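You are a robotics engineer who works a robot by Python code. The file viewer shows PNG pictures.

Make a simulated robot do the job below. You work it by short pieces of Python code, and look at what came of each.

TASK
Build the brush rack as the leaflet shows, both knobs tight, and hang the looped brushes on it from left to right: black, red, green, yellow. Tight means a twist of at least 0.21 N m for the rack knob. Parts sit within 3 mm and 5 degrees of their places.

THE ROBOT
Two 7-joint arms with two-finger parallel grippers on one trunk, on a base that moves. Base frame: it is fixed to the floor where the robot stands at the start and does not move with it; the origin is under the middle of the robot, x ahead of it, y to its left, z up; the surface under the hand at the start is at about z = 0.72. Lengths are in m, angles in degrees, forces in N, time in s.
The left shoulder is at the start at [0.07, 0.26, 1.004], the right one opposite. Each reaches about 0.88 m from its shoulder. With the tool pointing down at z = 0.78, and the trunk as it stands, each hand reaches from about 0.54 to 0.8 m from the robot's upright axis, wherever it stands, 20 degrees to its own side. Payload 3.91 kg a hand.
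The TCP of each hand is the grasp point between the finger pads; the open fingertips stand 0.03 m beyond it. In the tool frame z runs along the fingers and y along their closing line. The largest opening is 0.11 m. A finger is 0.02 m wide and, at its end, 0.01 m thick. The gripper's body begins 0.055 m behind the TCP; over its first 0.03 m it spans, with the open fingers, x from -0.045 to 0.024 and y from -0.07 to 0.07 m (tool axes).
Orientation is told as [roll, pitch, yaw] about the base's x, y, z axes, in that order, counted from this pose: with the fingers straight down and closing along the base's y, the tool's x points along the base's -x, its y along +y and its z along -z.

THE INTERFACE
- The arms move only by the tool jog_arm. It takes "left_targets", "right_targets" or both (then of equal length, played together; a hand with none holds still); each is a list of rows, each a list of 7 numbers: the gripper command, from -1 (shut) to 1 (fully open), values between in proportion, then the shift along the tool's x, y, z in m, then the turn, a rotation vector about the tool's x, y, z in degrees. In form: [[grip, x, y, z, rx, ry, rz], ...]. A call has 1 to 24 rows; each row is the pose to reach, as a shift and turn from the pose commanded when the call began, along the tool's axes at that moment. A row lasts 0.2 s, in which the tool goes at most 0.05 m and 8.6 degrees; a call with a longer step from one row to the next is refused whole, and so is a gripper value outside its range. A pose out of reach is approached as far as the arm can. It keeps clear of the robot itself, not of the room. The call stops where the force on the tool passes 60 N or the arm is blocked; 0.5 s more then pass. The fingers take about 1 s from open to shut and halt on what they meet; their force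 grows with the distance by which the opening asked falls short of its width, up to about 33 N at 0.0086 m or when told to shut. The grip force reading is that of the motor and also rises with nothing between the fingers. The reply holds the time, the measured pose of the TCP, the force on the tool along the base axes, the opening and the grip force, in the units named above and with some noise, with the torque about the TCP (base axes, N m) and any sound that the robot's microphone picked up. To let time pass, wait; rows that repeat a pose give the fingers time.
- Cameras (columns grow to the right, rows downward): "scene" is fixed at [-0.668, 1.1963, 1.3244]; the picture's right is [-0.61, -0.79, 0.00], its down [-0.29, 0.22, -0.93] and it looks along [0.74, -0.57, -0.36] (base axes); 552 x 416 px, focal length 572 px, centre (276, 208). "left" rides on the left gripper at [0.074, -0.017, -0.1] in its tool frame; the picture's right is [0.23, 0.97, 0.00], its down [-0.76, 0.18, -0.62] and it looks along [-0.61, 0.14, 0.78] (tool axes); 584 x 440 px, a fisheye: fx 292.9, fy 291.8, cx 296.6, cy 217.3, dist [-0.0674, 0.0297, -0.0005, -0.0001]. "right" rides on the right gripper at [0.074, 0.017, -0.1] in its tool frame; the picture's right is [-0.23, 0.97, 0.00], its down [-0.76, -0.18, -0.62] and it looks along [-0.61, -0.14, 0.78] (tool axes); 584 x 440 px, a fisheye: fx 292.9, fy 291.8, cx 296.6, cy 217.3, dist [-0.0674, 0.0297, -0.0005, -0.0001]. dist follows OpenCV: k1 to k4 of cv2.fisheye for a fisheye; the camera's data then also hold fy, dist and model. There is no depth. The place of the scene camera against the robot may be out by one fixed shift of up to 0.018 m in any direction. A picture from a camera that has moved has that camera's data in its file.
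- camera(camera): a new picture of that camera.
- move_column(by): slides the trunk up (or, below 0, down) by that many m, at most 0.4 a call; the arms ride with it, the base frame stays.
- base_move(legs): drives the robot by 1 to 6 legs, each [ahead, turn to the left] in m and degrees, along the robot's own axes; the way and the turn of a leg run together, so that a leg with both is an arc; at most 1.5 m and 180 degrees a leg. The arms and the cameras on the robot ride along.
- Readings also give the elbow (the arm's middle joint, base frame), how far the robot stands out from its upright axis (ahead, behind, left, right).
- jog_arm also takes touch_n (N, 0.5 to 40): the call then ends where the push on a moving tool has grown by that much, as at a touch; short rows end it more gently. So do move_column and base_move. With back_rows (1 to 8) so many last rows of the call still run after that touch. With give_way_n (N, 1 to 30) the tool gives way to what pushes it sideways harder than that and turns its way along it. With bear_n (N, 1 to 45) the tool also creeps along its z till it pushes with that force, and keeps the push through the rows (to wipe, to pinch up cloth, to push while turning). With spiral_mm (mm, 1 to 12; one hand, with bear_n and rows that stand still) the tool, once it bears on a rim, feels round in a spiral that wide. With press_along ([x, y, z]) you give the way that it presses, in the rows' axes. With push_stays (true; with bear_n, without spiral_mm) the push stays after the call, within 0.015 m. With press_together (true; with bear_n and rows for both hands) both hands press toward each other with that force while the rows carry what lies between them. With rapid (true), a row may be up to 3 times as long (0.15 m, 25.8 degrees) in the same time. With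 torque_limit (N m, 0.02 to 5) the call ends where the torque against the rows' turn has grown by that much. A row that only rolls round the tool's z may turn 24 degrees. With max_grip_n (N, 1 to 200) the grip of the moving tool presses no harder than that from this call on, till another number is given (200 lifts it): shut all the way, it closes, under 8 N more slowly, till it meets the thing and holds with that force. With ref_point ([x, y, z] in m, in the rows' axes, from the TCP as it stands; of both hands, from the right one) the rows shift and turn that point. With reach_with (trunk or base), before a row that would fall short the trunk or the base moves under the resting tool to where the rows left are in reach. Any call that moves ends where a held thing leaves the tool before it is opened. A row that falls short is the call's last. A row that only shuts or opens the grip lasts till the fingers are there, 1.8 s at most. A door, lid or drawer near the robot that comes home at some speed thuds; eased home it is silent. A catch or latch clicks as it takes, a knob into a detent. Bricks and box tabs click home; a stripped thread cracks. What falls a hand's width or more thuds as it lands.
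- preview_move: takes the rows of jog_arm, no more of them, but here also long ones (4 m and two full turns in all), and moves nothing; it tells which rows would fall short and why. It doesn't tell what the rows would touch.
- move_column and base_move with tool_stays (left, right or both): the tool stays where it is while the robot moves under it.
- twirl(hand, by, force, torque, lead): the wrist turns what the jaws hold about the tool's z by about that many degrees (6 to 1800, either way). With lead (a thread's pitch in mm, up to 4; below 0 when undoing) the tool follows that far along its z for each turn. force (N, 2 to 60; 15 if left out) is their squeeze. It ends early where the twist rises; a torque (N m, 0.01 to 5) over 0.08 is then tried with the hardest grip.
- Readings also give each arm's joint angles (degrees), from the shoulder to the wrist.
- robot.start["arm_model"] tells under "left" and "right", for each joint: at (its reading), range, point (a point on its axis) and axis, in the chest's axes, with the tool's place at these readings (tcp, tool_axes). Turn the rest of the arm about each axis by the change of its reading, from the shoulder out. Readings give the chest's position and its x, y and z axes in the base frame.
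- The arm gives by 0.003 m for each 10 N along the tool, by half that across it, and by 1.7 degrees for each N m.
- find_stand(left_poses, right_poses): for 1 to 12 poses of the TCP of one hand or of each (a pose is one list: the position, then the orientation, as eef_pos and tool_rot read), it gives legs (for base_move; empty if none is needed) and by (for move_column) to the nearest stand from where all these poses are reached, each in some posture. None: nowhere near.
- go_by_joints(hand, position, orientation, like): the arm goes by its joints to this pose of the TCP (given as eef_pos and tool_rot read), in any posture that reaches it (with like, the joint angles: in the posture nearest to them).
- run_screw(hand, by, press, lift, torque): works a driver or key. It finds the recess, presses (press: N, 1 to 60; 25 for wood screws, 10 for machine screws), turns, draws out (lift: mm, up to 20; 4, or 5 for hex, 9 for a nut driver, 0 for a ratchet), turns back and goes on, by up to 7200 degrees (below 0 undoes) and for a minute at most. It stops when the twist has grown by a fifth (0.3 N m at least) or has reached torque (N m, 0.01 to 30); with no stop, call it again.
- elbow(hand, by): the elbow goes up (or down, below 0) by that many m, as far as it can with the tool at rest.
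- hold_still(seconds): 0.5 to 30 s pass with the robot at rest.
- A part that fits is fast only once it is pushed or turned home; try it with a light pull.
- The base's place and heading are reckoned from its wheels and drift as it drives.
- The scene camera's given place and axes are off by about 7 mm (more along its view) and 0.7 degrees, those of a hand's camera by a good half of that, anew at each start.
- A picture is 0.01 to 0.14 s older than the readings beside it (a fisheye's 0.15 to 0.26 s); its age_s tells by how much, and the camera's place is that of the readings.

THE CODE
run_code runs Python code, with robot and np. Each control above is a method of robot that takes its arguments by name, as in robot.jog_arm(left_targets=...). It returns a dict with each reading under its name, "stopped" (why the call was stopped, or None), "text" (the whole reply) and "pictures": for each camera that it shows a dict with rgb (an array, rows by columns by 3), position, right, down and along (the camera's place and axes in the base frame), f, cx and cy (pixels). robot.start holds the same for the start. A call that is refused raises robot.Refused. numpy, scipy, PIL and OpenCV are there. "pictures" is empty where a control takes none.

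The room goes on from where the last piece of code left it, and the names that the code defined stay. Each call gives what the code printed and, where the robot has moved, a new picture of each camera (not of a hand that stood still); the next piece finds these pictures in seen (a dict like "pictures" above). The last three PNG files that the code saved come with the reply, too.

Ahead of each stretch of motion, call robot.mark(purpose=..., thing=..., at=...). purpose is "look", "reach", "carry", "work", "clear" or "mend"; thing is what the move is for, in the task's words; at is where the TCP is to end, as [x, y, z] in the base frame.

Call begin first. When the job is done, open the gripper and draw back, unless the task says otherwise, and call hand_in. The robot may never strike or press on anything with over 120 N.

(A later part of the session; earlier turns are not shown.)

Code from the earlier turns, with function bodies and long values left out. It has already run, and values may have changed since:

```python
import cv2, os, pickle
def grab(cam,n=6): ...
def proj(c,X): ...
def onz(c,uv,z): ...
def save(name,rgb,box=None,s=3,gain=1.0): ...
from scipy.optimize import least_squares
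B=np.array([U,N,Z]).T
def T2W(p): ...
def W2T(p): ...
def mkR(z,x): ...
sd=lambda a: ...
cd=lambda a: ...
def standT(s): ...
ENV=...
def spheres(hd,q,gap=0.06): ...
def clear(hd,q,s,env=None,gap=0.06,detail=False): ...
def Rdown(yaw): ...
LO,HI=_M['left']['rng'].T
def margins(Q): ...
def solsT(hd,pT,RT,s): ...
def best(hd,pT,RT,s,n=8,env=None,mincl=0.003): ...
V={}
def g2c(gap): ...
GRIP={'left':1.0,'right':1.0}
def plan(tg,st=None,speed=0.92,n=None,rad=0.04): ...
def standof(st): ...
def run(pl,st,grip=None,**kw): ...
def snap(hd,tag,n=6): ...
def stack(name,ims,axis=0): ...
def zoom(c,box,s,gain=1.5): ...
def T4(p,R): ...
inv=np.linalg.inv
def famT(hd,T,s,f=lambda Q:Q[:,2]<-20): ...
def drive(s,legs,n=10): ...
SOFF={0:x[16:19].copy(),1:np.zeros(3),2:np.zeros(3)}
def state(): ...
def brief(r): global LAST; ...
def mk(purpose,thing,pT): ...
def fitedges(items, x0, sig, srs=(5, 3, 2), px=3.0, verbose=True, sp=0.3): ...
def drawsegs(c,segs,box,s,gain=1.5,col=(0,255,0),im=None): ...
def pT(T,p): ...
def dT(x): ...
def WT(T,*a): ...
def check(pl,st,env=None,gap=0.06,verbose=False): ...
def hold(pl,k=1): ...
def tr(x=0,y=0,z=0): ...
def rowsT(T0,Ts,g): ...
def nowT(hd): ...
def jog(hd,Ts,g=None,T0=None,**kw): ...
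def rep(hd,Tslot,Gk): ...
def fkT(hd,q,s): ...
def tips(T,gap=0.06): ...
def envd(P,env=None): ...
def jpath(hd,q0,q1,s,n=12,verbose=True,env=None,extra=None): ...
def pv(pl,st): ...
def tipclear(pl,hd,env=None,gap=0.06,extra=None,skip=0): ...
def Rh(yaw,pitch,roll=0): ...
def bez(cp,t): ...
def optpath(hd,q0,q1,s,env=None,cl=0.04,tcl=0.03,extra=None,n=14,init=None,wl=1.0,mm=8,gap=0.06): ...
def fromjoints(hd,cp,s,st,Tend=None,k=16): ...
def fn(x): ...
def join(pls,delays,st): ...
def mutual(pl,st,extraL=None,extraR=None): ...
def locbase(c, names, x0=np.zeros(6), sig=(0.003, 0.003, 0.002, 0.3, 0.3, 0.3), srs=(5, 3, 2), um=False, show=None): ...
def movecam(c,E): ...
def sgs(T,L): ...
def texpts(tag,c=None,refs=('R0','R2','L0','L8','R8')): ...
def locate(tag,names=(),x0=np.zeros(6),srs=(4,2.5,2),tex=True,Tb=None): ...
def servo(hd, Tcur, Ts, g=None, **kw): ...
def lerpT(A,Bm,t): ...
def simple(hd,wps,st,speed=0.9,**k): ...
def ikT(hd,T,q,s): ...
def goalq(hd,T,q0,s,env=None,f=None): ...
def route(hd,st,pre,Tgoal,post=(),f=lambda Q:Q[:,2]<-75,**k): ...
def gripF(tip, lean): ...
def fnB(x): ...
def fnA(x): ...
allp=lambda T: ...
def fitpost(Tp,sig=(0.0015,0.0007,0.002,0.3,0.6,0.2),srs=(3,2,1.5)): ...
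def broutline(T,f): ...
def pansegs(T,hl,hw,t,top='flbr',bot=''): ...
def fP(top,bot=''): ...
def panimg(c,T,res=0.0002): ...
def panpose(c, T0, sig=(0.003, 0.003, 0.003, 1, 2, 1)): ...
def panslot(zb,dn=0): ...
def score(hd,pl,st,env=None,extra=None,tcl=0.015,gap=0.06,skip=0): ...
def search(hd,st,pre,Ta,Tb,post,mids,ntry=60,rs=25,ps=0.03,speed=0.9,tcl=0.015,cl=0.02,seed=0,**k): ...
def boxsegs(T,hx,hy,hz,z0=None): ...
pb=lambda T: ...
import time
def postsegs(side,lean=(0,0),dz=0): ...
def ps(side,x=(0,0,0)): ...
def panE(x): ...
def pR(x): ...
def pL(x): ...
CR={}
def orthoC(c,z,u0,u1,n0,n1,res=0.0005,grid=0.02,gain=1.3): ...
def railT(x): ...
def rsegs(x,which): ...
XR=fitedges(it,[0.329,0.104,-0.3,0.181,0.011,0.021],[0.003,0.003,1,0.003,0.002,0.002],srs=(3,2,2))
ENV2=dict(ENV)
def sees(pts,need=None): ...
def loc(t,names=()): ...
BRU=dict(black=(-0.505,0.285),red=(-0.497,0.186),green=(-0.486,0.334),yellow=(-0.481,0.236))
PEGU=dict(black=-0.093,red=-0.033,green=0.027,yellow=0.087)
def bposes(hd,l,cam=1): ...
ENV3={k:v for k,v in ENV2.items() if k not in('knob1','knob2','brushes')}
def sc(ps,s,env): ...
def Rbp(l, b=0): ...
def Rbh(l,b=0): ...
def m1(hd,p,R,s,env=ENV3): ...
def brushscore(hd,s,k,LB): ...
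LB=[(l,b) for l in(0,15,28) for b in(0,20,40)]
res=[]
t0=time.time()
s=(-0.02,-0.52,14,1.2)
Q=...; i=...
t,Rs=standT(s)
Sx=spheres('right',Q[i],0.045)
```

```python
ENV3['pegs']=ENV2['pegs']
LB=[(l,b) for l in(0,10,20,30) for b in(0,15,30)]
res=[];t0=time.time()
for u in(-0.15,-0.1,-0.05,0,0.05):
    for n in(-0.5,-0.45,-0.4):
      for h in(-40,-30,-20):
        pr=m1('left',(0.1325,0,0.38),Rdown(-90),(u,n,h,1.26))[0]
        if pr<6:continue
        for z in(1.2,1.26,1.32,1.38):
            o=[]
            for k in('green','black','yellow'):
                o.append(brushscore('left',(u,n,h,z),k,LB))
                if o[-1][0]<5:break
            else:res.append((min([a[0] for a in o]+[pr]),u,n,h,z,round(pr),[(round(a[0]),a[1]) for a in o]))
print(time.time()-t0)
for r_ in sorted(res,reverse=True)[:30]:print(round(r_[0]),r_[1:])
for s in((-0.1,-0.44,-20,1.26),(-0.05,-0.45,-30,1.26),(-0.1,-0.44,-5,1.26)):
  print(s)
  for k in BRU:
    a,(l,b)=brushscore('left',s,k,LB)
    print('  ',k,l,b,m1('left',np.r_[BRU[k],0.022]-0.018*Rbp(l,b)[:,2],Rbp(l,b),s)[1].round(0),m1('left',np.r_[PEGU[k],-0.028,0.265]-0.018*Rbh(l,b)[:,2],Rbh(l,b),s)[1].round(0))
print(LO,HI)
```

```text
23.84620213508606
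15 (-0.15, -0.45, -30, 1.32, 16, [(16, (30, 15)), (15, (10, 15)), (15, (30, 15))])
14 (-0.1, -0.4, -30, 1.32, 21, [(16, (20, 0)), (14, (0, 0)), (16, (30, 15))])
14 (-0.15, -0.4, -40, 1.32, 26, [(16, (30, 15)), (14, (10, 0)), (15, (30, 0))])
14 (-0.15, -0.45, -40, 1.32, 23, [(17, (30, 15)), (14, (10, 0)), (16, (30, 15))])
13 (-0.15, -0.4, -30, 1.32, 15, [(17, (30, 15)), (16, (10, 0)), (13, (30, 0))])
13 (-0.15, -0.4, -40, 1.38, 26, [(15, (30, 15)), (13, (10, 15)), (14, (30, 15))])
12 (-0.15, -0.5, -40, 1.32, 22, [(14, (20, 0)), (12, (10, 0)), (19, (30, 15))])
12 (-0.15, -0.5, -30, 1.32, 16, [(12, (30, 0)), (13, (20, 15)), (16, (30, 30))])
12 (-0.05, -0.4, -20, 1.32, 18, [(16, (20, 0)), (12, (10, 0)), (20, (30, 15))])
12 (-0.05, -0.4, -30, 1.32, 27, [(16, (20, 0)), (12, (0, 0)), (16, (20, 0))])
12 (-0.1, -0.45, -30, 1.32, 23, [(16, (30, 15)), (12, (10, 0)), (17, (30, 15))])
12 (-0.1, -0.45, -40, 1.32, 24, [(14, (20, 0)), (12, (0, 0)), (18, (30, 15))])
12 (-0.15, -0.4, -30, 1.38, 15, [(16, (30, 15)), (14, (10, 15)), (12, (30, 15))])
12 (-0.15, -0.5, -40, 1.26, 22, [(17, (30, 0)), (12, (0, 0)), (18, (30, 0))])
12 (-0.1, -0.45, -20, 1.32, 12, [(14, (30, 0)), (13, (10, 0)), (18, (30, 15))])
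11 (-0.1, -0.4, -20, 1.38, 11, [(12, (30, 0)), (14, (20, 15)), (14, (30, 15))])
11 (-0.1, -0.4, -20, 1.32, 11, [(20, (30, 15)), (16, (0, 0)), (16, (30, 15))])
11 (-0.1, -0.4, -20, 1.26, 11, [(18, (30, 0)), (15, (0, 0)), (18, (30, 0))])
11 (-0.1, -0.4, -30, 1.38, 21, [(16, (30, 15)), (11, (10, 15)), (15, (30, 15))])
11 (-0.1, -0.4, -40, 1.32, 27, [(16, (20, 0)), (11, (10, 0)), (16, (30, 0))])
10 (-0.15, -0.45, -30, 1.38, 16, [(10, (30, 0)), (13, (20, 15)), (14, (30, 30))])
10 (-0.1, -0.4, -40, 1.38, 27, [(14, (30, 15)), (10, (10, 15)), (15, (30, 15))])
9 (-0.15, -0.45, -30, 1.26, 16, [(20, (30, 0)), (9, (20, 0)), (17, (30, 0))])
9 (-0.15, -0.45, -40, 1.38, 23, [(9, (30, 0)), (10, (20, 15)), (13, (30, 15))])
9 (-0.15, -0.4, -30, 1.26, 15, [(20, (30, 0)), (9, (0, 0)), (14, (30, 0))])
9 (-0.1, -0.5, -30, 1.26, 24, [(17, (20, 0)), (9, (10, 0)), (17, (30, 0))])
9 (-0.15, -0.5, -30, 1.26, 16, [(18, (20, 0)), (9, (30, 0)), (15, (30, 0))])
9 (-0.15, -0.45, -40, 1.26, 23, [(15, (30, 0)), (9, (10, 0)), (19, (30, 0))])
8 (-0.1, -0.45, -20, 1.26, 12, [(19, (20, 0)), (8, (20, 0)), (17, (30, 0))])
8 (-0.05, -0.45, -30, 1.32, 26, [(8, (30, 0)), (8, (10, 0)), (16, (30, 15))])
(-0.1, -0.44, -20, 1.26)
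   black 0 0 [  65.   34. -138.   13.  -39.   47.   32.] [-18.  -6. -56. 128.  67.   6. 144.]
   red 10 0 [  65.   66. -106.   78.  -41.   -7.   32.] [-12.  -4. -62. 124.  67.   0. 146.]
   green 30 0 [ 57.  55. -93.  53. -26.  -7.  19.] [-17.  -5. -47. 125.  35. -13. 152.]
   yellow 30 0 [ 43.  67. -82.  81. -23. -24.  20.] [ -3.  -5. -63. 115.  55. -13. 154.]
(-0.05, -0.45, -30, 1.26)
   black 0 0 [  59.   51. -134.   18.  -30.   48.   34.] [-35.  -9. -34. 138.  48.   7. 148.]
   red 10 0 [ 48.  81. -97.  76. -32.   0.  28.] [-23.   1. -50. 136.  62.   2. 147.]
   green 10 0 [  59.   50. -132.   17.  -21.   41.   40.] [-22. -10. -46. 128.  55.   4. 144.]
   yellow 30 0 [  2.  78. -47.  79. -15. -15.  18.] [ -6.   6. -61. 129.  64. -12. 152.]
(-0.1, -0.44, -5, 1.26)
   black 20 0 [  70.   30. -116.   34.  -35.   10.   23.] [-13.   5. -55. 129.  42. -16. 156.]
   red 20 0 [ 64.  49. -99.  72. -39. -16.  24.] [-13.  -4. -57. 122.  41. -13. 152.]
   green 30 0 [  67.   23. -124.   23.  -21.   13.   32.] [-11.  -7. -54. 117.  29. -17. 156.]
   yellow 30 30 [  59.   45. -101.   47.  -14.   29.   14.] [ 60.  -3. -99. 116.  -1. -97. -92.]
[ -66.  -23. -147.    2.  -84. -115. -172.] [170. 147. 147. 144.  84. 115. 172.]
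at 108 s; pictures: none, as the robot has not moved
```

```python
st=state();s0=standof(st);LEG=[(0.085,10)];s1=drive(s0,LEG)[-1];print(np.round(s1,3))
def ST(s):t,R=standT(s);return T4(t,R)
def pre(T,sa,sb):return ST(sa)@inv(ST(sb))@T
K2=np.array([-0.111,-0.088]);K1=np.array([-0.296,-0.098])
HL=T4([K2[0],K2[1]-0.006,0.095],Rdown(0));HR=T4([XR[0]+0.004,XR[1]-0.005,0.095],Rdown(180))
for nm,hd,T in(('hoverL','left',HL),('pickL','left',T4([*K2,0.043],Rdown(0))),('hoverR','right',HR),('pickR','right',T4([XR[0],XR[1],0.033],Rdown(180)))):
    Q=solsT(hd,T[:3,3],T[:3,:3],s1);Q=Q[Q[:,2]<-20];m=margins(Q)
    for i in np.argsort(Q[:,2])[np.linspace(0,len(Q)-1,6).astype(int)]:
        d=clear(hd,Q[i],s1,ENV,0.05,True);print(nm,Q[i].round(0),round(m[i]),[(k,round(float(v[0]),3),v[1]) for k,v in sorted(d.items(),key=lambda a:a[1][0])[:3]])
PL_=pre(HL,s0,s1);PR_=pre(HR,s0,s1);print(PL_[:3,3],PR_[:3,3])
```

```text
[-0.008 -0.531  9.385  1.158]
hoverL [ 113.  -13. -145.  105.  -28.   10. -168.] 2 [('postL', 0.04, 19), ('panel', 0.052, 11), ('brL', 0.063, 23)]
hoverL [ 113.  -13. -145.  105.  -28.   10. -168.] 2 [('postL', 0.04, 19), ('panel', 0.052, 11), ('brL', 0.063, 23)]
hoverL [ 113.  -13. -145.  105.  -28.   10. -168.] 2 [('postL', 0.04, 19), ('panel', 0.052, 11), ('brL', 0.063, 23)]
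hoverL [ 111.  -10. -141.  105.  -33.    9. -170.] 2 [('postL', 0.04, 19), ('panel', 0.052, 11), ('brL', 0.063, 23)]
hoverL [ 111.  -10. -141.  105.  -33.    9. -170.] 2 [('postL', 0.04, 19), ('panel', 0.052, 11), ('brL', 0.063, 23)]
hoverL [ 109.   -7. -136.  104.  -39.    8. -172.] 0 [('postL', 0.04, 19), ('panel', 0.052, 11), ('brL', 0.063, 23)]
pickL [ 104.  -12. -145.   99.  -31.    6. -172.] 0 [('postL', 0.034, 19), ('brL', 0.04, 23), ('panel', 0.04, 11)]
pickL [  85.    3. -110.   94.  -70.   -7.  172.] 0 [('postL', 0.022, 7), ('brL', 0.04, 23), ('panel', 0.041, 11)]
pickL [  84.    3. -109.   94.  -72.   -7.  171.] 1 [('postL', 0.021, 7), ('brL', 0.04, 23), ('panel', 0.04, 11)]
pickL [  81.    4. -104.   93.  -76.  -10.  170.] 2 [('postL', 0.018, 7), ('brL', 0.04, 23), ('panel', 0.041, 11)]
pickL [  81.    4. -104.   93.  -76.  -10.  170.] 2 [('postL', 0.018, 7), ('brL', 0.04, 23), ('panel', 0.04, 11)]
pickL [ 77.   4. -98.  92. -82. -13. 168.] 2 [('postL', 0.013, 7), ('brL', 0.04, 23), ('panel', 0.041, 11)]
hoverR [ 107.   38. -147.   82.  -46.   19.  -36.] 0 [('leaf', 0.059, 13), ('leafb', 0.065, 10), ('rail', 0.109, 27)]
hoverR [ 102.   42. -135.   80.  -55.   15.  -41.] 12 [('leaf', 0.059, 13), ('leafb', 0.065, 10), ('rail', 0.109, 27)]
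hoverR [  97.   44. -123.   78.  -64.   11.  -46.] 20 [('leaf', 0.059, 13), ('leafb', 0.065, 10), ('rail', 0.109, 27)]
hoverR [  91.   46. -111.   76.  -71.    6.  -50.] 13 [('leaf', 0.059, 13), ('leafb', 0.065, 10), ('rail', 0.108, 27)]
hoverR [ 85.  47. -98.  74. -78.   0. -54.] 6 [('leaf', 0.059, 13), ('leafb', 0.065, 10), ('rail', 0.108, 27)]
hoverR [ 80.  47. -87.  72. -84.  -5. -56.] 0 [('leaf', 0.059, 13), ('leafb', 0.065, 10), ('rail', 0.108, 27)]
pickR [  98.   35. -146.   75.  -40.   18.  -36.] 1 [('leaf', 0.024, 13), ('rail', 0.049, 27), ('leafb', 0.059, 10)]
pickR [  94.   39. -135.   73.  -49.   14.  -42.] 12 [('leaf', 0.024, 13), ('rail', 0.049, 27), ('leafb', 0.059, 10)]
pickR [  87.   42. -118.   70.  -61.    7.  -50.] 23 [('leaf', 0.024, 13), ('rail', 0.049, 27), ('leafb', 0.059, 10)]
pickR [  82.   43. -106.   68.  -68.    2.  -54.] 16 [('leaf', 0.024, 13), ('rail', 0.049, 27), ('leafb', 0.059, 10)]
pickR [ 75.  44. -90.  65. -76.  -5. -60.] 8 [('leaf', 0.024, 13), ('rail', 0.049, 27), ('leafb', 0.059, 10)]
pickR [ 67.  43. -73.  62. -83. -15. -65.] 1 [('leaf', 0.024, 13), ('rail', 0.049, 27), ('leafb', 0.059, 10)]
[-0.0271 -0.1674  0.095 ] [ 0.4438 -0.054   0.095 ]
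at 108 s; pictures: none, as the robot has not moved
```

```python
HL=T4([K2[0]-0.004,K2[1]-0.006,0.095],Rdown(-45));PL_=pre(HL,s0,s1)
print(famT('left',HL,s1));print(famT('left',T4([*K2,0.043],Rdown(-45)),s1))
TL0=T4(W2T(st['left']['p']),B.T@st['left']['R']);TR0=T4(W2T(st['right']['p']),B.T@st['right']['R'])
A=tr(0,-0.04,0.0)@TL0
plL=search('left',st,[A],A,PL_,[],[((-0.01,-0.12,0.105),0.5)],ntry=80,rs=15,ps=0.015,skip=2,gap=0.08,tcl=0.012,cl=0.005)
check(plL,st,verbose=True,gap=0.08)
plR=simple('right',[WT(T4([0.36,-0.075,0.16],lerpT(TR0,PR_,0.55)[:3,:3]),0.1),WT(PR_)],st);tipclear(plR,'right',gap=0.08)
```

```text
m 24 [  99.    1. -120.  103.  -59.    2.  136.] cl 0.015 postL/23
m 23 [  90.    0. -119.   96.  -61.   -2.  130.] cl 0.010 postL/23
{'mm': np.float64(9.188), 'mx': np.float64(10.637), 'cl': np.float64(0.024), 'tc': np.float64(0.013), 'n': np.int64(19), 'q': array([ 100.878,   -0.67 , -123.27 ,  103.191,  -55.212,    3.467,  137.291]), 'me': np.float64(22.33)} [[ -0.02   0.03  -0.01  -6.83 -44.96 -11.93]]
    0 [  77.   -6. -136.   90.  -20. -103.   65.] 0.024 base 27
    1 [  77.   -4. -134.   95.  -19. -106.   65.] 0.042 table 27
    2 [  78.   -1. -133.   99.  -18. -102.   67.] 0.046 table 27
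    3 [  79.    1. -131.  103.  -16.  -97.   69.] 0.050 table 27
    4 [  81.    4. -131.  106.  -15.  -92.   72.] 0.056 table 27
    5 [  83.    6. -131.  109.  -13.  -87.   74.] 0.061 table 27
    6 [  85.    8. -131.  111.  -11.  -81.   78.] 0.067 table 27
    7 [  88.    9. -134.  112.   -7.  -74.   81.] 0.072 table 10
    8 [  90.   11. -137.  114.   -1.  -67.   83.] 0.073 table 10
    9 [  90.   14. -134.  115.   -3.  -60.   86.] 0.073 panel 28
    10 [  90.   17. -130.  115.  -11.  -53.   93.] 0.074 panel 28
    11 [  92.   17. -128.  115.  -21.  -46.  104.] 0.077 panel 28
    12 [  94.   15. -126.  115.  -30.  -38.  115.] 0.083 panel 28
    13 [  97.   12. -125.  114.  -38.  -31.  123.] 0.089 panel 28
    14 [  99.    8. -125.  112.  -44.  -23.  130.] 0.091 panel 23
    15 [ 100.    5. -124.  110.  -48.  -14.  134.] 0.093 panel 23
    16 [ 101.    2. -123.  107.  -52.   -6.  136.] 0.094 panel 23
    17 [ 101.    0. -123.  105.  -54.    0.  137.] 0.096 panel 23
    18 [ 101.   -1. -123.  103.  -55.    3.  137.] 0.097 panel 23
left rows 19 min margin 9 max step 11 clear 0.024 base/27 row 0 bad [] end q [ 101.   -1. -123.  103.  -55.    3.  137.]
right rows 15 min margin 7 max step 10 clear 0.091 postR/11 row 0 bad [] end q [  93.   46. -114.   76.  -69.    7.  -49.]
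  tips 0.065 table row 14
at 108 s; pictures: none, as the robot has not moved
```

```python
HL=T4([K2[0]-0.002,K2[1]-0.02,0.095],Rdown(-45));PL_=pre(HL,s0,s1)
plL=search('left',st,[A],A,PL_,[],[((-0.025,-0.11,0.10),0.5)],ntry=100,rs=20,ps=0.015,skip=2,gap=0.08,tcl=0.012,cl=0.005,seed=1)
plR,_=plan({'right':[WT(T4([0.36,-0.075,0.16],lerpT(TR0,PR_,0.55)[:3,:3]),0.1),WT(PR_)]},st,n=len(plL['left'][0]))
pl=join({**plL,**plR},{},st);qe=check(pl,st,gap=0.08);mutual(pl,st)
for s_ in drive(s0,LEG,5):print([('%.3f %s/%d'%clear(hd,qe[hd],s_,gap=0.05)) for hd in qe])
ok=pv(pl,st)
if ok:
    mk('clear','panel',A[:3,3])
    r=robot.jog_arm(left_targets=[[g2c(0.083),0,0,0,0,0,0]]);GRIP['left']=g2c(0.083);brief(r)
    if r['left_finger_gap']>0.078:
        n=len(pl['left'][0]);mk('reach','rack knob and top rail',PL_[:3,3])
        gl=np.interp(np.arange(n),[0,5,12],[g2c(0.083),g2c(0.083),g2c(0.046)]);gr=np.interp(np.arange(n),[0,8],[GRIP['right'],g2c(0.046)])
        r=run(pl,st,grip={'left':gl,'right':gr})
```

```text
{'mm': np.float64(9.608), 'mx': np.float64(10.689), 'cl': np.float64(0.024), 'tc': np.float64(0.019), 'n': np.int64(19), 'q': array([ 100.379,   -0.415, -122.067,  105.983,  -56.432,    1.67 ,  139.523]), 'me': np.float64(22.585)} [[ -0.02  -0.03   0.01 -11.71 -11.27 -46.29]]
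left rows 19 min margin 10 max step 11 clear 0.024 base/27 row 0 bad [] end q [ 100.   -0. -122.  106.  -56.    2.  140.]
right rows 19 min margin 7 max step 8 clear 0.090 postR/11 row 0 bad [] end q [  93.   45. -115.   77.  -69.    7.  -49.]
  hand to hand [0.154 0.173 0.2   0.227 0.254 0.271 0.286 0.303 0.319 0.335 0.343 0.348 0.353 0.359 0.362 0.362 0.361 0.361 0.362]
['0.095 panel/23', '0.118 rail/27']
['0.081 panel/23', '0.111 rail/27']
['0.067 panel/23', '0.107 rail/27']
['0.048 postL/23', '0.089 leaf/13']
['0.030 postL/23', '0.058 leaf/13']
preview: every row is in reach
t=108.2 stopped=None
  L T[-0.0024 -0.0165  0.099 ] gap 0.0832 gf 0.0 F[-0.3  0.6 -1.4] M[0.02 0.02 0.01] q[  78.   -6. -137.   87.  -19. -100.   66.]
  R T[ 0.2259 -0.0744  0.1941] gap 0.0843 gf 0.1 F[-0.5  0.7 -0.2] M[-0.01  0.03 -0.01] q[ 80.  48. -77. 103. -68.   6.  69.] 
  chest z 1.158 []
t=112.6 stopped=None
  L T[-0.0312 -0.1814  0.0947] gap 0.0462 gf 0.1 F[-0.4  0.3 -0.6] M[0.   0.01 0.  ] q[  96.    2. -117.  105.  -63.   -1.  138.]
  R T[ 0.4448 -0.0537  0.0976] gap 0.0464 gf 0.1 F[0.3 0.7 0.4] M[-0.02 -0.03 -0.01] q[  96.   44. -122.   78.  -64.   10.  -46.] 
  chest z 1.160 []
at 113 s; pictures: scene, right, left
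```

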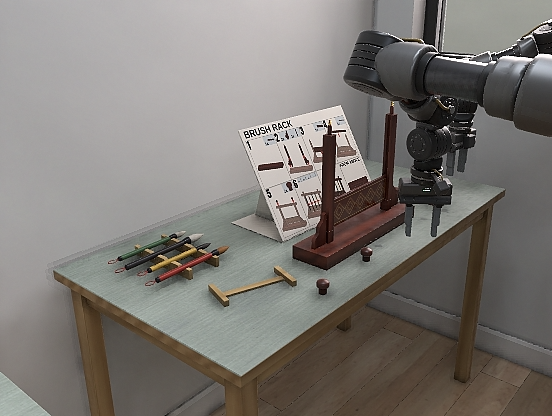

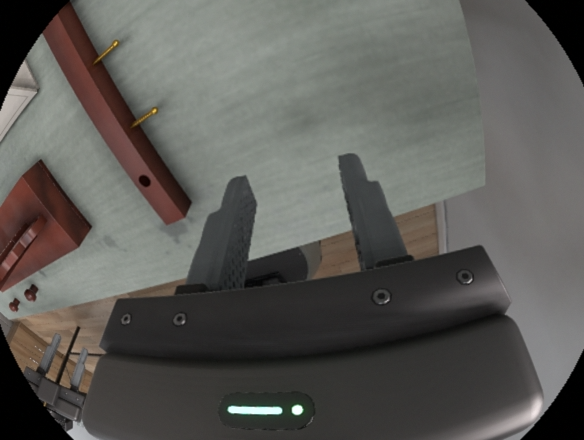

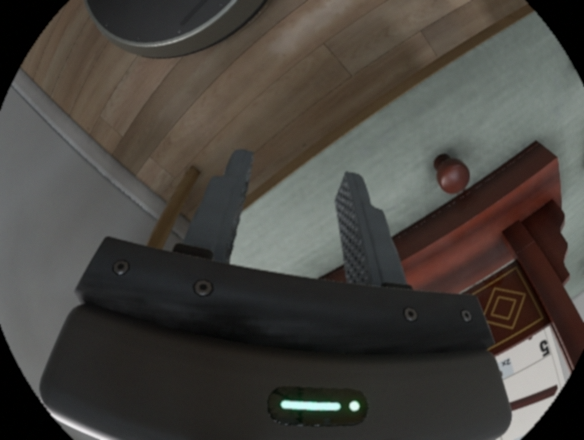

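```python
snap('left','L35');snap('right','R35');S6=grab('scene')
st=state();s0=standof(st);cl=[]
for s_ in drive(s0,LEG,6):
    c_=[clear(hd,st[hd]['q'],s_,gap=0.05) for hd in('left','right')];cl+=[a[0] for a in c_];print(['%.3f %s/%d'%a for a in c_])
if min(cl)>0.02:
    mk('reach','rack knob and top rail',HL[:3,3])
    r=robot.base_move(legs=[list(l) for l in LEG]);STAND_ID=3;SOFF[3]=SOFF[2].copy();brief(r)
    snap('left','L36');snap('right','R36');print(standof(state()))
    save('a.png',V['L36']['rgb'],s=2,gain=1.4);save('b.png',V['R36']['rgb'],s=2,gain=1.4)
```

```text
['0.098 panel/23', '0.121 rail/27']
['0.086 panel/23', '0.114 rail/27']
['0.074 panel/23', '0.110 rail/27']
['0.063 postL/23', '0.108 rail/27']
['0.045 postL/23', '0.084 leaf/13']
['0.030 postL/23', '0.059 leaf/13']
t=114.3 stopped=None
  L T[-0.1126 -0.11    0.0954] gap 0.0462 gf 0.1 F[ 0.2 -1.1 -0.7] M[0.02 0.03 0.02] q[  96.    2. -117.  105.  -63.   -1.  138.]
  R T[0.3334 0.1009 0.0963] gap 0.0464 gf 0.0 F[ 0.6 -1.2 -0.5] M[ 0.06 -0.    0.01] q[  96.   44. -122.   78.  -64.   10.  -46.] 
  chest z 1.161 []
(np.float64(-0.0058729884584662875), np.float64(-0.5308943882551551), np.float64(9.585144155578666), np.float64(1.1607000000000003))
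at 114 s; pictures: scene, right, left, a.png, b.png
```

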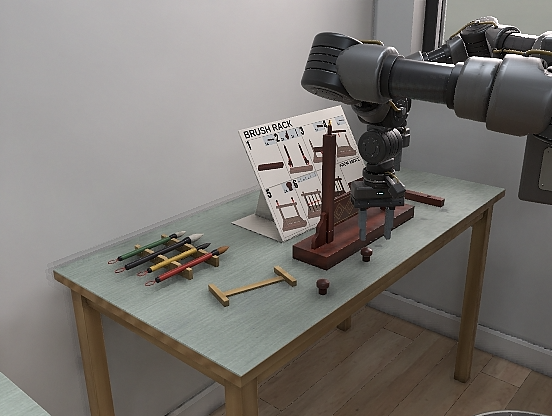

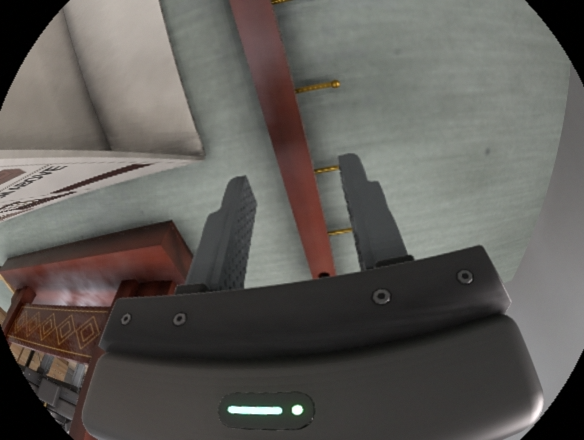

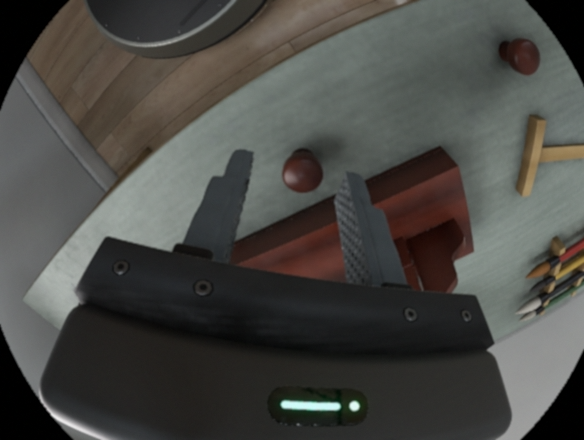

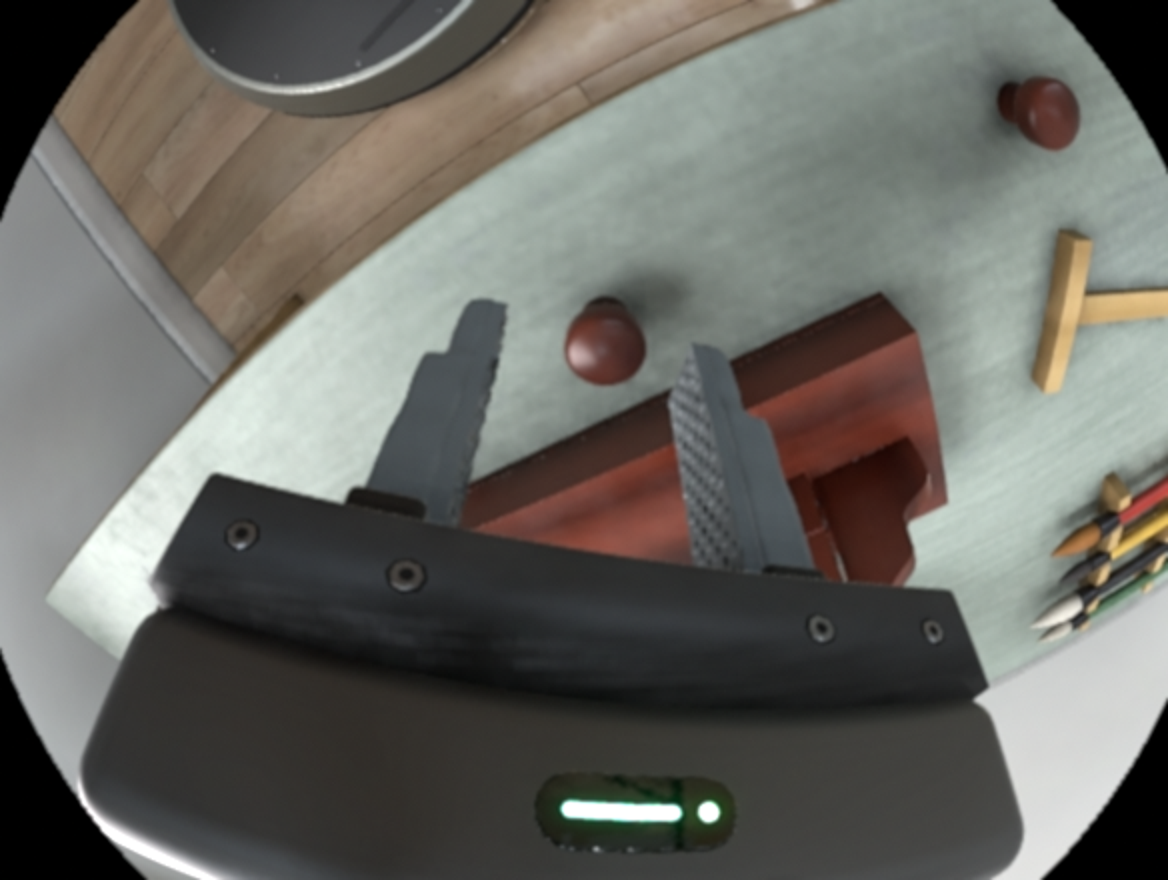

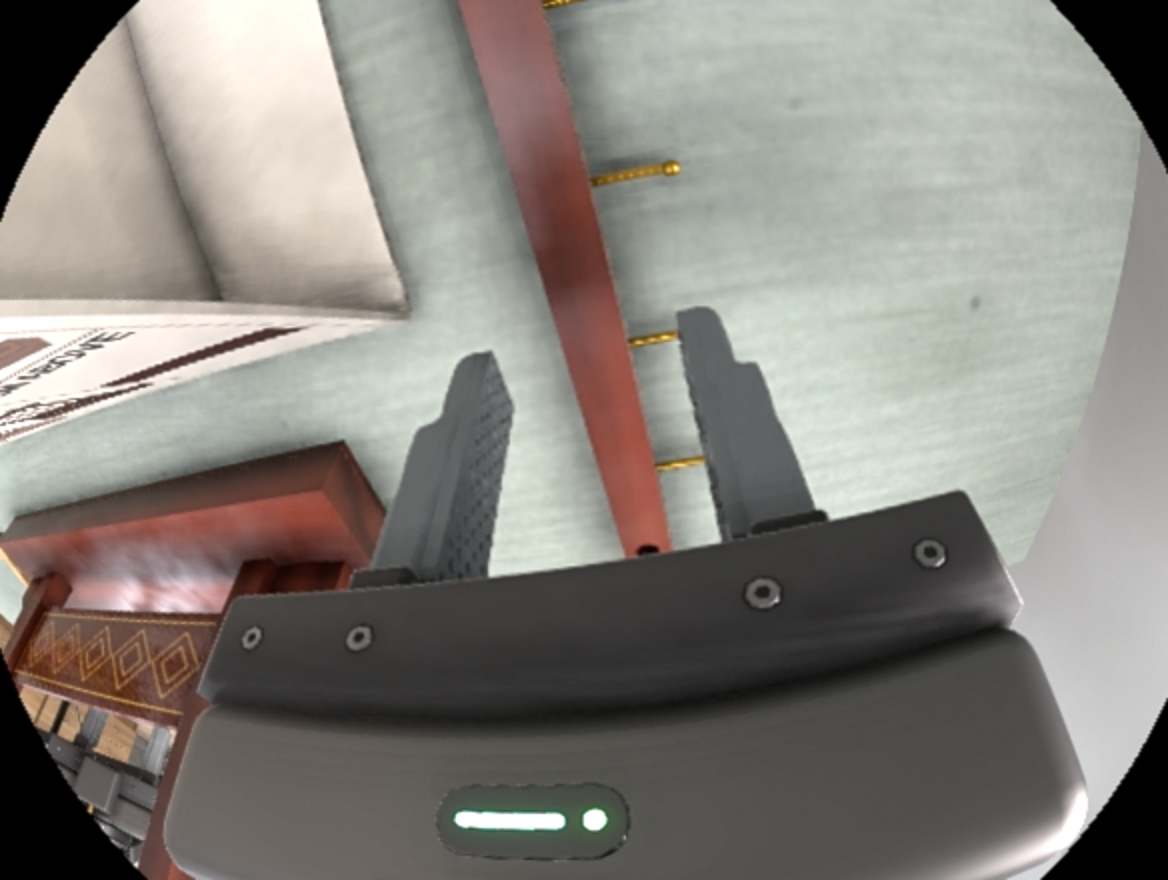

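```python
cL=locate('L36',[('f',-0.2,-0.15),('l',-0.05,0.0),('F',-0.2,-0.15),('f',-0.12,-0.04),('F',-0.12,-0.07)]);cR=locate('R36',[('r',-0.02,0.05),('b',0.05,0.2)]);cL35=locate('L35',[('f',-0.2,-0.09),('l',-0.05,0.0),('F',-0.2,-0.09)])
print(cL['T'].round(4));print(cR['T'].round(4))
ims=[]
for c,p in((cL,(*K2,0.016)),(cL,(*K1,0.016)),(cL35,(*K2,0.016)),(CR['R24'],(*K2,0.016))):
    uv=proj(c,p).round().astype(int);box=(uv[0]-30,uv[1]-30,uv[0]+30,uv[1]+30);box=tuple(np.array(box)-min(0,box[1])*np.array([0,1,0,1]));im=zoom(c,box,7,2.0)
    sg=[]
    for r_,z in((0.009,0),(0.009,0.016),(0.0145,0.016),(0.0145,0.025),(0.001,0.032)):
        a=np.linspace(0,2*np.pi,25);P_=np.c_[p[0]+r_*np.cos(a),p[1]+r_*np.sin(a),np.full(25,z)];sg+=list(zip(P_[:-1],P_[1:]))
    ims.append(np.concatenate([im,drawsegs(c,sg,box,7,2.0)],0))
stack('a.png',ims,1)
stack('b.png',[orthoC(cR,z,0.30,0.38,-0.05,0.21,0.0003) for z in(0.021,0.0105)],1)
```

```text
L36 {'table': 43} tex only [ 2.1  -0.1   1.88  0.27  0.04 -0.11] all [ 2.97 -0.01  1.95  0.22  0.17 -0.04] res tex 0.08 edge 0.05
R36 {'table': 120} tex only [ 0.06 -2.12  1.05 -0.1  -0.05 -0.11] all [ 0.47 -2.54  2.04 -0.01  0.17 -0.02] res tex 0.14 edge 0.09
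L35 {} tex only [0. 0. 0. 0. 0. 0.] all [-0.63  1.98  0.7   0.18  0.08 -0.07] res tex -1.00 edge 0.06
[[-0.7028 -0.7114  0.0021 -0.1162]
 [-0.7114  0.7028 -0.0014 -0.1101]
 [-0.0005 -0.0025 -1.      0.0929]
 [ 0.      0.      0.      1.    ]]
[[-0.002   1.      0.0008  0.3332]
 [ 1.      0.002  -0.0017  0.1027]
 [-0.0017  0.0008 -1.      0.0938]
 [ 0.      0.      0.      1.    ]]
at 114 s; pictures: a.png, b.png
```

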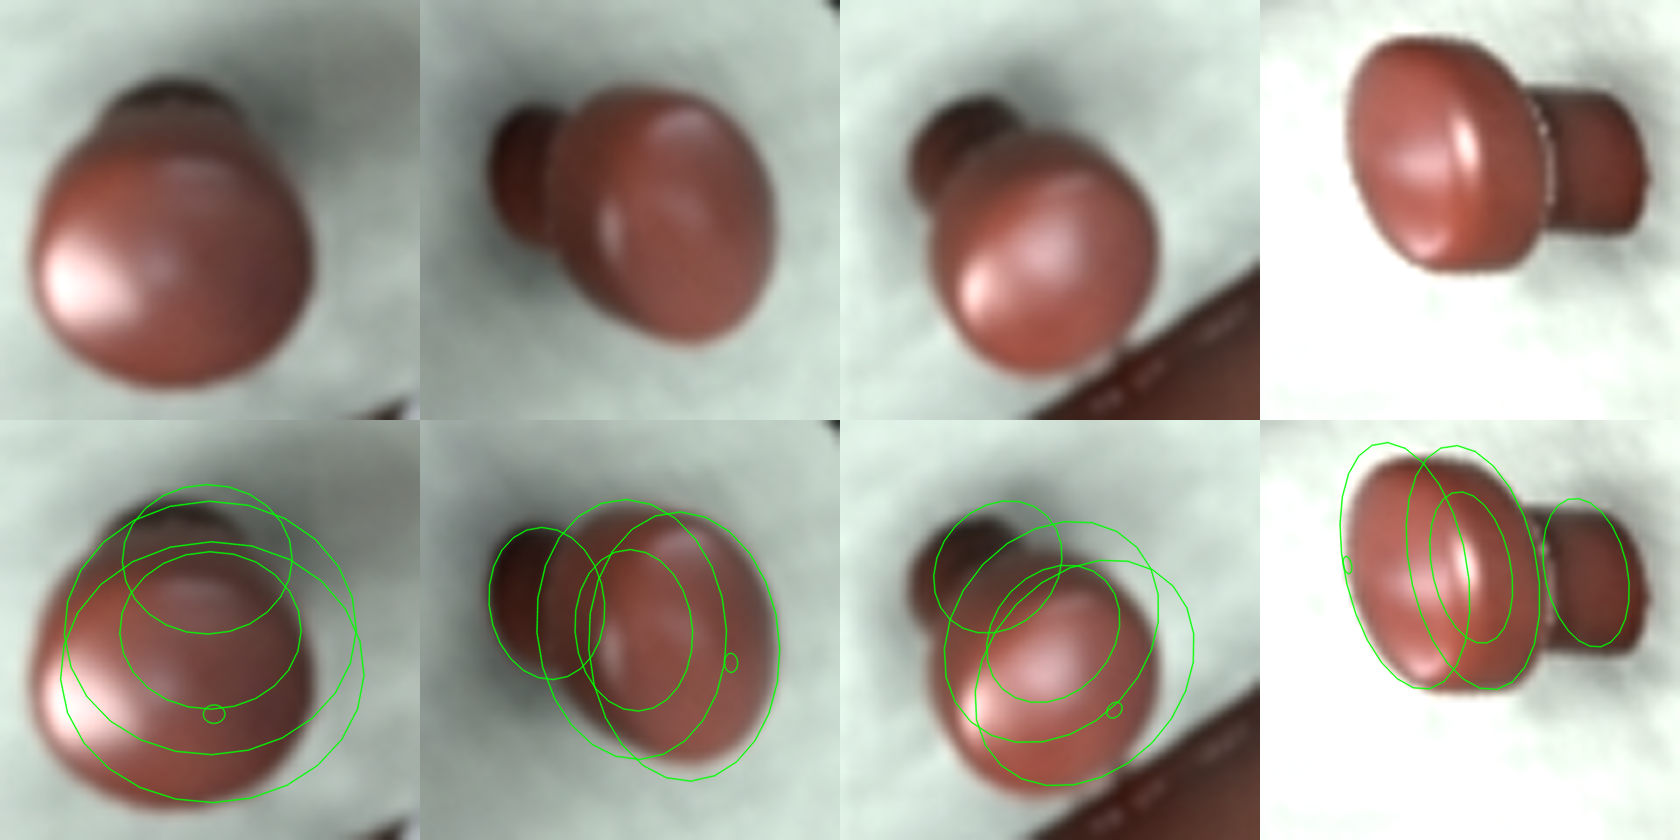

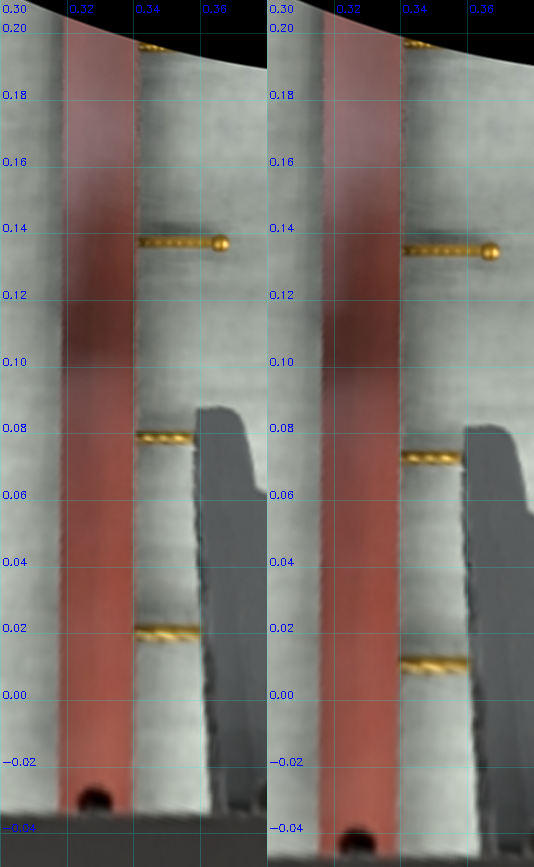

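```python
from scipy import ndimage as ndi
DIRS=np.c_[np.cos(np.linspace(0,2*np.pi,48,endpoint=False)),np.sin(np.linspace(0,2*np.pi,48,endpoint=False))]
def silh(c,p,h=30,s=6,er=5):
    uv=proj(c,p).round().astype(int);x0,y0=max(uv[0]-h,0),max(uv[1]-h,0);g=cv2.resize(c['rgb'][y0:y0+2*h,x0:x0+2*h].astype(np.float32),None,fx=s,fy=s,interpolation=cv2.INTER_CUBIC)
    G_=g[...,1];red=(g[...,0]>1.2*G_+2);bg=ndi.grey_closing(G_*~red,size=(1,1));m0=ndi.binary_fill_holes(red);lb,_=ndi.label(ndi.binary_opening(m0,iterations=er));k=lb[int((uv[1]-y0)*s),int((uv[0]-x0)*s)];m0=lb==k
    # half-way level between the inside and the outside, locally
    ins=m0&~ndi.binary_erosion(m0,iterations=14)&ndi.binary_erosion(m0,iterations=7);out=ndi.binary_dilation(m0,iterations=22)&~ndi.binary_dilation(m0,iterations=14)&~red
    f=lambda m:ndi.gaussian_filter(G_*m,14)/(ndi.gaussian_filter(m*1.,14)+1e-9);th=(f(ins)+f(out))/2
    m=((G_<th)&ndi.binary_dilation(m0,iterations=12))|ndi.binary_erosion(m0,iterations=7);m=ndi.binary_opening(m,iterations=4);jj,ii=np.nonzero(m)
    return (((np.c_[ii,jj]+0.5)/s-0.5+[x0,y0])@DIRS.T).max(0)
AN=np.linspace(0,2*np.pi,72,endpoint=False)
def kprof(k):
    r1,R,zb,zc,zt=k;t=np.linspace(0,np.pi/2,7)
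    return np.r_[[(r1,0),(R-0.002,zb-0.002),(R,zb)],np.c_[R*np.cos(t),zc+(zt-zc)*np.sin(t)]]
def kpts(T,k):
    pr=kprof(k);P_=np.stack([pr[:,0,None]*np.cos(AN),pr[:,0,None]*np.sin(AN),np.repeat(pr[:,1,None],72,1)],-1).reshape(-1,3);return P_@T[:3,:3].T+T[:3,3]
def ksup(c,T,k):return (proj(c,kpts(T,k))@DIRS.T).max(0)
obs=[(cL,K2),(cL,K1),(cL35,K2),(CR['R24'],K2),(CR['L19'],K1),(CR['L23'],K2)];sp_=[silh(c,(*p,0.02),h=45 if i==4 else 30) for i,(c,p) in enumerate(obs)]
def f(x):return np.concatenate([ksup(c,tr(p[0]+x[5+2*i],p[1]+x[6+2*i],0),x[:5])-s_ for i,((c,p),s_) in enumerate(zip(obs,sp_))])
x0=np.r_[0.009,0.014,0.017,0.025,0.031,np.zeros(12)];so=least_squares(f,x0,x_scale=0.001,loss='soft_l1',f_scale=0.3);KS=so.x[:5];print(KS.round(4),(so.x[5:].reshape(-1,2)*1e3).round(1),np.abs(f(so.x)).reshape(6,-1).mean(1).round(2))
K2f=K2+so.x[5:7];K1f=K1+so.x[7:9];print(K2f,K1f)
ims=[]
for i,(c,p) in enumerate(obs[:4]):
    uv=proj(c,(*p,0.016)).round().astype(int);box=(uv[0]-30,max(0,uv[1]-30),uv[0]+30,max(0,uv[1]-30)+60);P_=kpts(tr(p[0]+so.x[5+2*i],p[1]+so.x[6+2*i],0),KS).reshape(-1,72,3)
    ims.append(drawsegs(c,[(P_[j,a],P_[j,(a+3)%72]) for j in(0,2,3,6) for a in range(0,72,3)],box,7,2.0))
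stack('a.png',ims,1)
# rail in this view
XR2=fitedges([(cR,lambda x:sgs(railT(x),[((-0.12,XR[4],XR[5]),(0.08,XR[4],XR[5])),((-0.12,-XR[4],XR[5]),(0.08,-XR[4],XR[5]))]),False)],XR[:3],[0.002,0.0002,0.5],srs=(3,2))
def yel(c,box):
    g=c['rgb'][box[1]:box[3],box[0]:box[2]];w=np.clip((g[...,0]-g[...,2])/(g[...,0]+g[...,2]+1)-0.12,0,None);jj,ii=np.mgrid[box[1]:box[3],box[0]:box[2]];return np.array([(w*ii).sum(),(w*jj).sum()])/w.sum()
for box in((303,82,322,96),(320,164,336,176),(333,227,349,238),(331,78,342,91)):
    uv=yel(cR,box);print([pT(inv(railT(np.r_[XR2,XR[3:]])),onz(cR,uv,z)).round(4) for z in(0.0105,0.013,0.015)])
```

```text
[0.0083 0.0137 0.0208 0.0256 0.0307] [[ 4.3 -0.8]
 [ 0.8 -1.2]
 [ 4.  -0.3]
 [ 4.2 -1.9]
 [-1.8  0.1]
 [ 4.4  0.4]] [0.74 0.17 7.47 0.13 0.18 0.13]
[-0.1067 -0.0888] [-0.2952 -0.0992]
x [ 0.3293  0.1045 -0.3392] 
+- [0.0001 0.0002 0.1179] [(40, 0.22)]
[array([ 0.0308, -0.0223,  0.0105]), array([ 0.0314, -0.0223,  0.013 ]), array([ 0.0319, -0.0223,  0.015 ])]
[array([-0.0313, -0.021 ,  0.0105]), array([-0.0299, -0.021 ,  0.013 ]), array([-0.0287, -0.021 ,  0.015 ])]
[array([-0.0934, -0.0219,  0.0105]), array([-0.0911, -0.0219,  0.013 ]), array([-0.0893, -0.0219,  0.015 ])]
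[array([ 0.0305, -0.037 ,  0.0105]), array([ 0.0311, -0.0368,  0.013 ]), array([ 0.0315, -0.0366,  0.015 ])]
at 114 s; pictures: a.png
```

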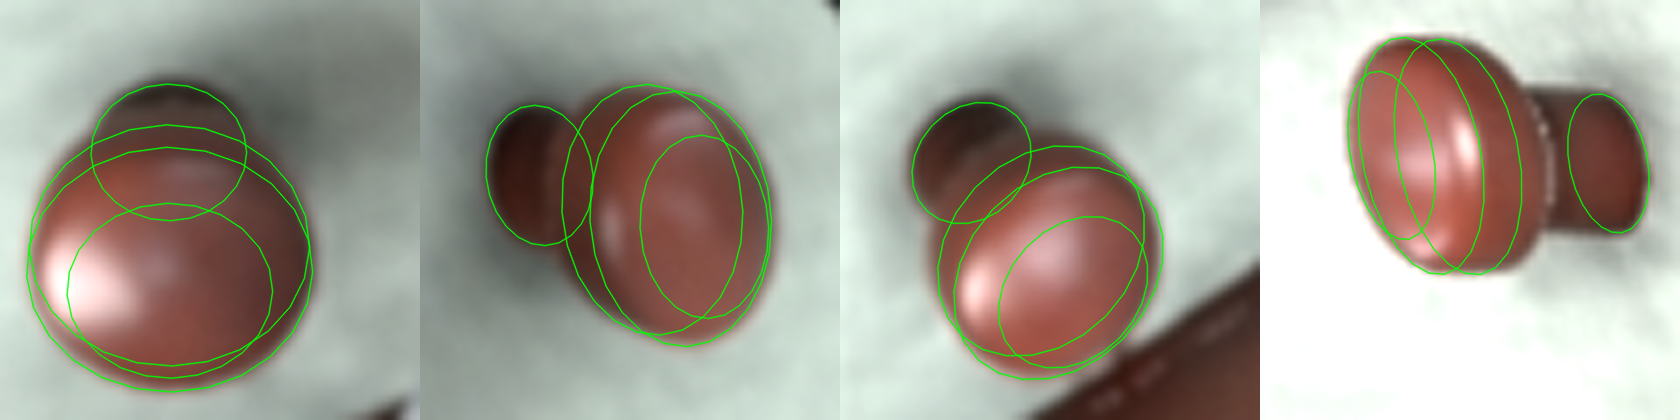

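```python
def true(st,**cs):
    st=dict(st)
    for hd,c in cs.items():
        T=c['T'] if isinstance(c,dict) else c;st[hd]=dict(st[hd]);st[hd]['p']=T2W(T[:3,3]);st[hd]['R']=B@T[:3,:3]
    return st
st=true(state(),left=cL,right=cR)
XR[:3]=[0.3293,0.1045,-0.2]
GK=T4([*K2f,0.040],Rdown(-45));GR=T4([XR[0],XR[1],0.034],Rdown(180+XR[2]))
pl,_=plan({'left':[WT(tr(0,0,0.028)@GK,0.015),WT(GK)],'right':[WT(tr(0,0,0.03)@GR,0.015),WT(GR)]},st,n=6);pl=hold(pl);ENV.pop('knob2',None);check(pl,st,gap=0.046);tipclear(pl,'left',gap=0.046)
if pv(pl,st):
    mk('reach','rack knob and top rail',GK[:3,3]);r=run(pl,st)
    snap('left','L37');snap('right','R37')
    save('a.png',V['L37']['rgb'],(150,40,450,280),4,1.5);save('b.png',V['R37']['rgb'],(150,0,450,280),4,1.5)
```

```text
left rows 7 min margin 22 max step 3 clear 0.013 postL/23 row 5 bad [] end q [  90.   -1. -121.   95.  -59.   -2.  131.]
right rows 7 min margin 21 max step 2 clear 0.024 leaf/13 row 5 bad [] end q [  89.   41. -122.   71.  -58.    9.  -47.]
  tips 0.010 table row 5
preview: every row is in reach
t=116.2 stopped=None
  L T[-0.1051 -0.0869  0.042 ] gap 0.0462 gf 0.0 F[ 0.   0.1 -0.5] M[-0.01  0.    0.01] q[  90.   -1. -120.   94.  -60.   -2.  130.]
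  R T[0.328  0.1025 0.0355] gap 0.0464 gf 0.0 F[-1.   0.7 -0.6] M[ 0.03 -0.04  0.02] q[  89.   42. -122.   72.  -59.    9.  -47.] 
  chest z 1.161 []
at 116 s; pictures: scene, right, left, a.png, b.png
```

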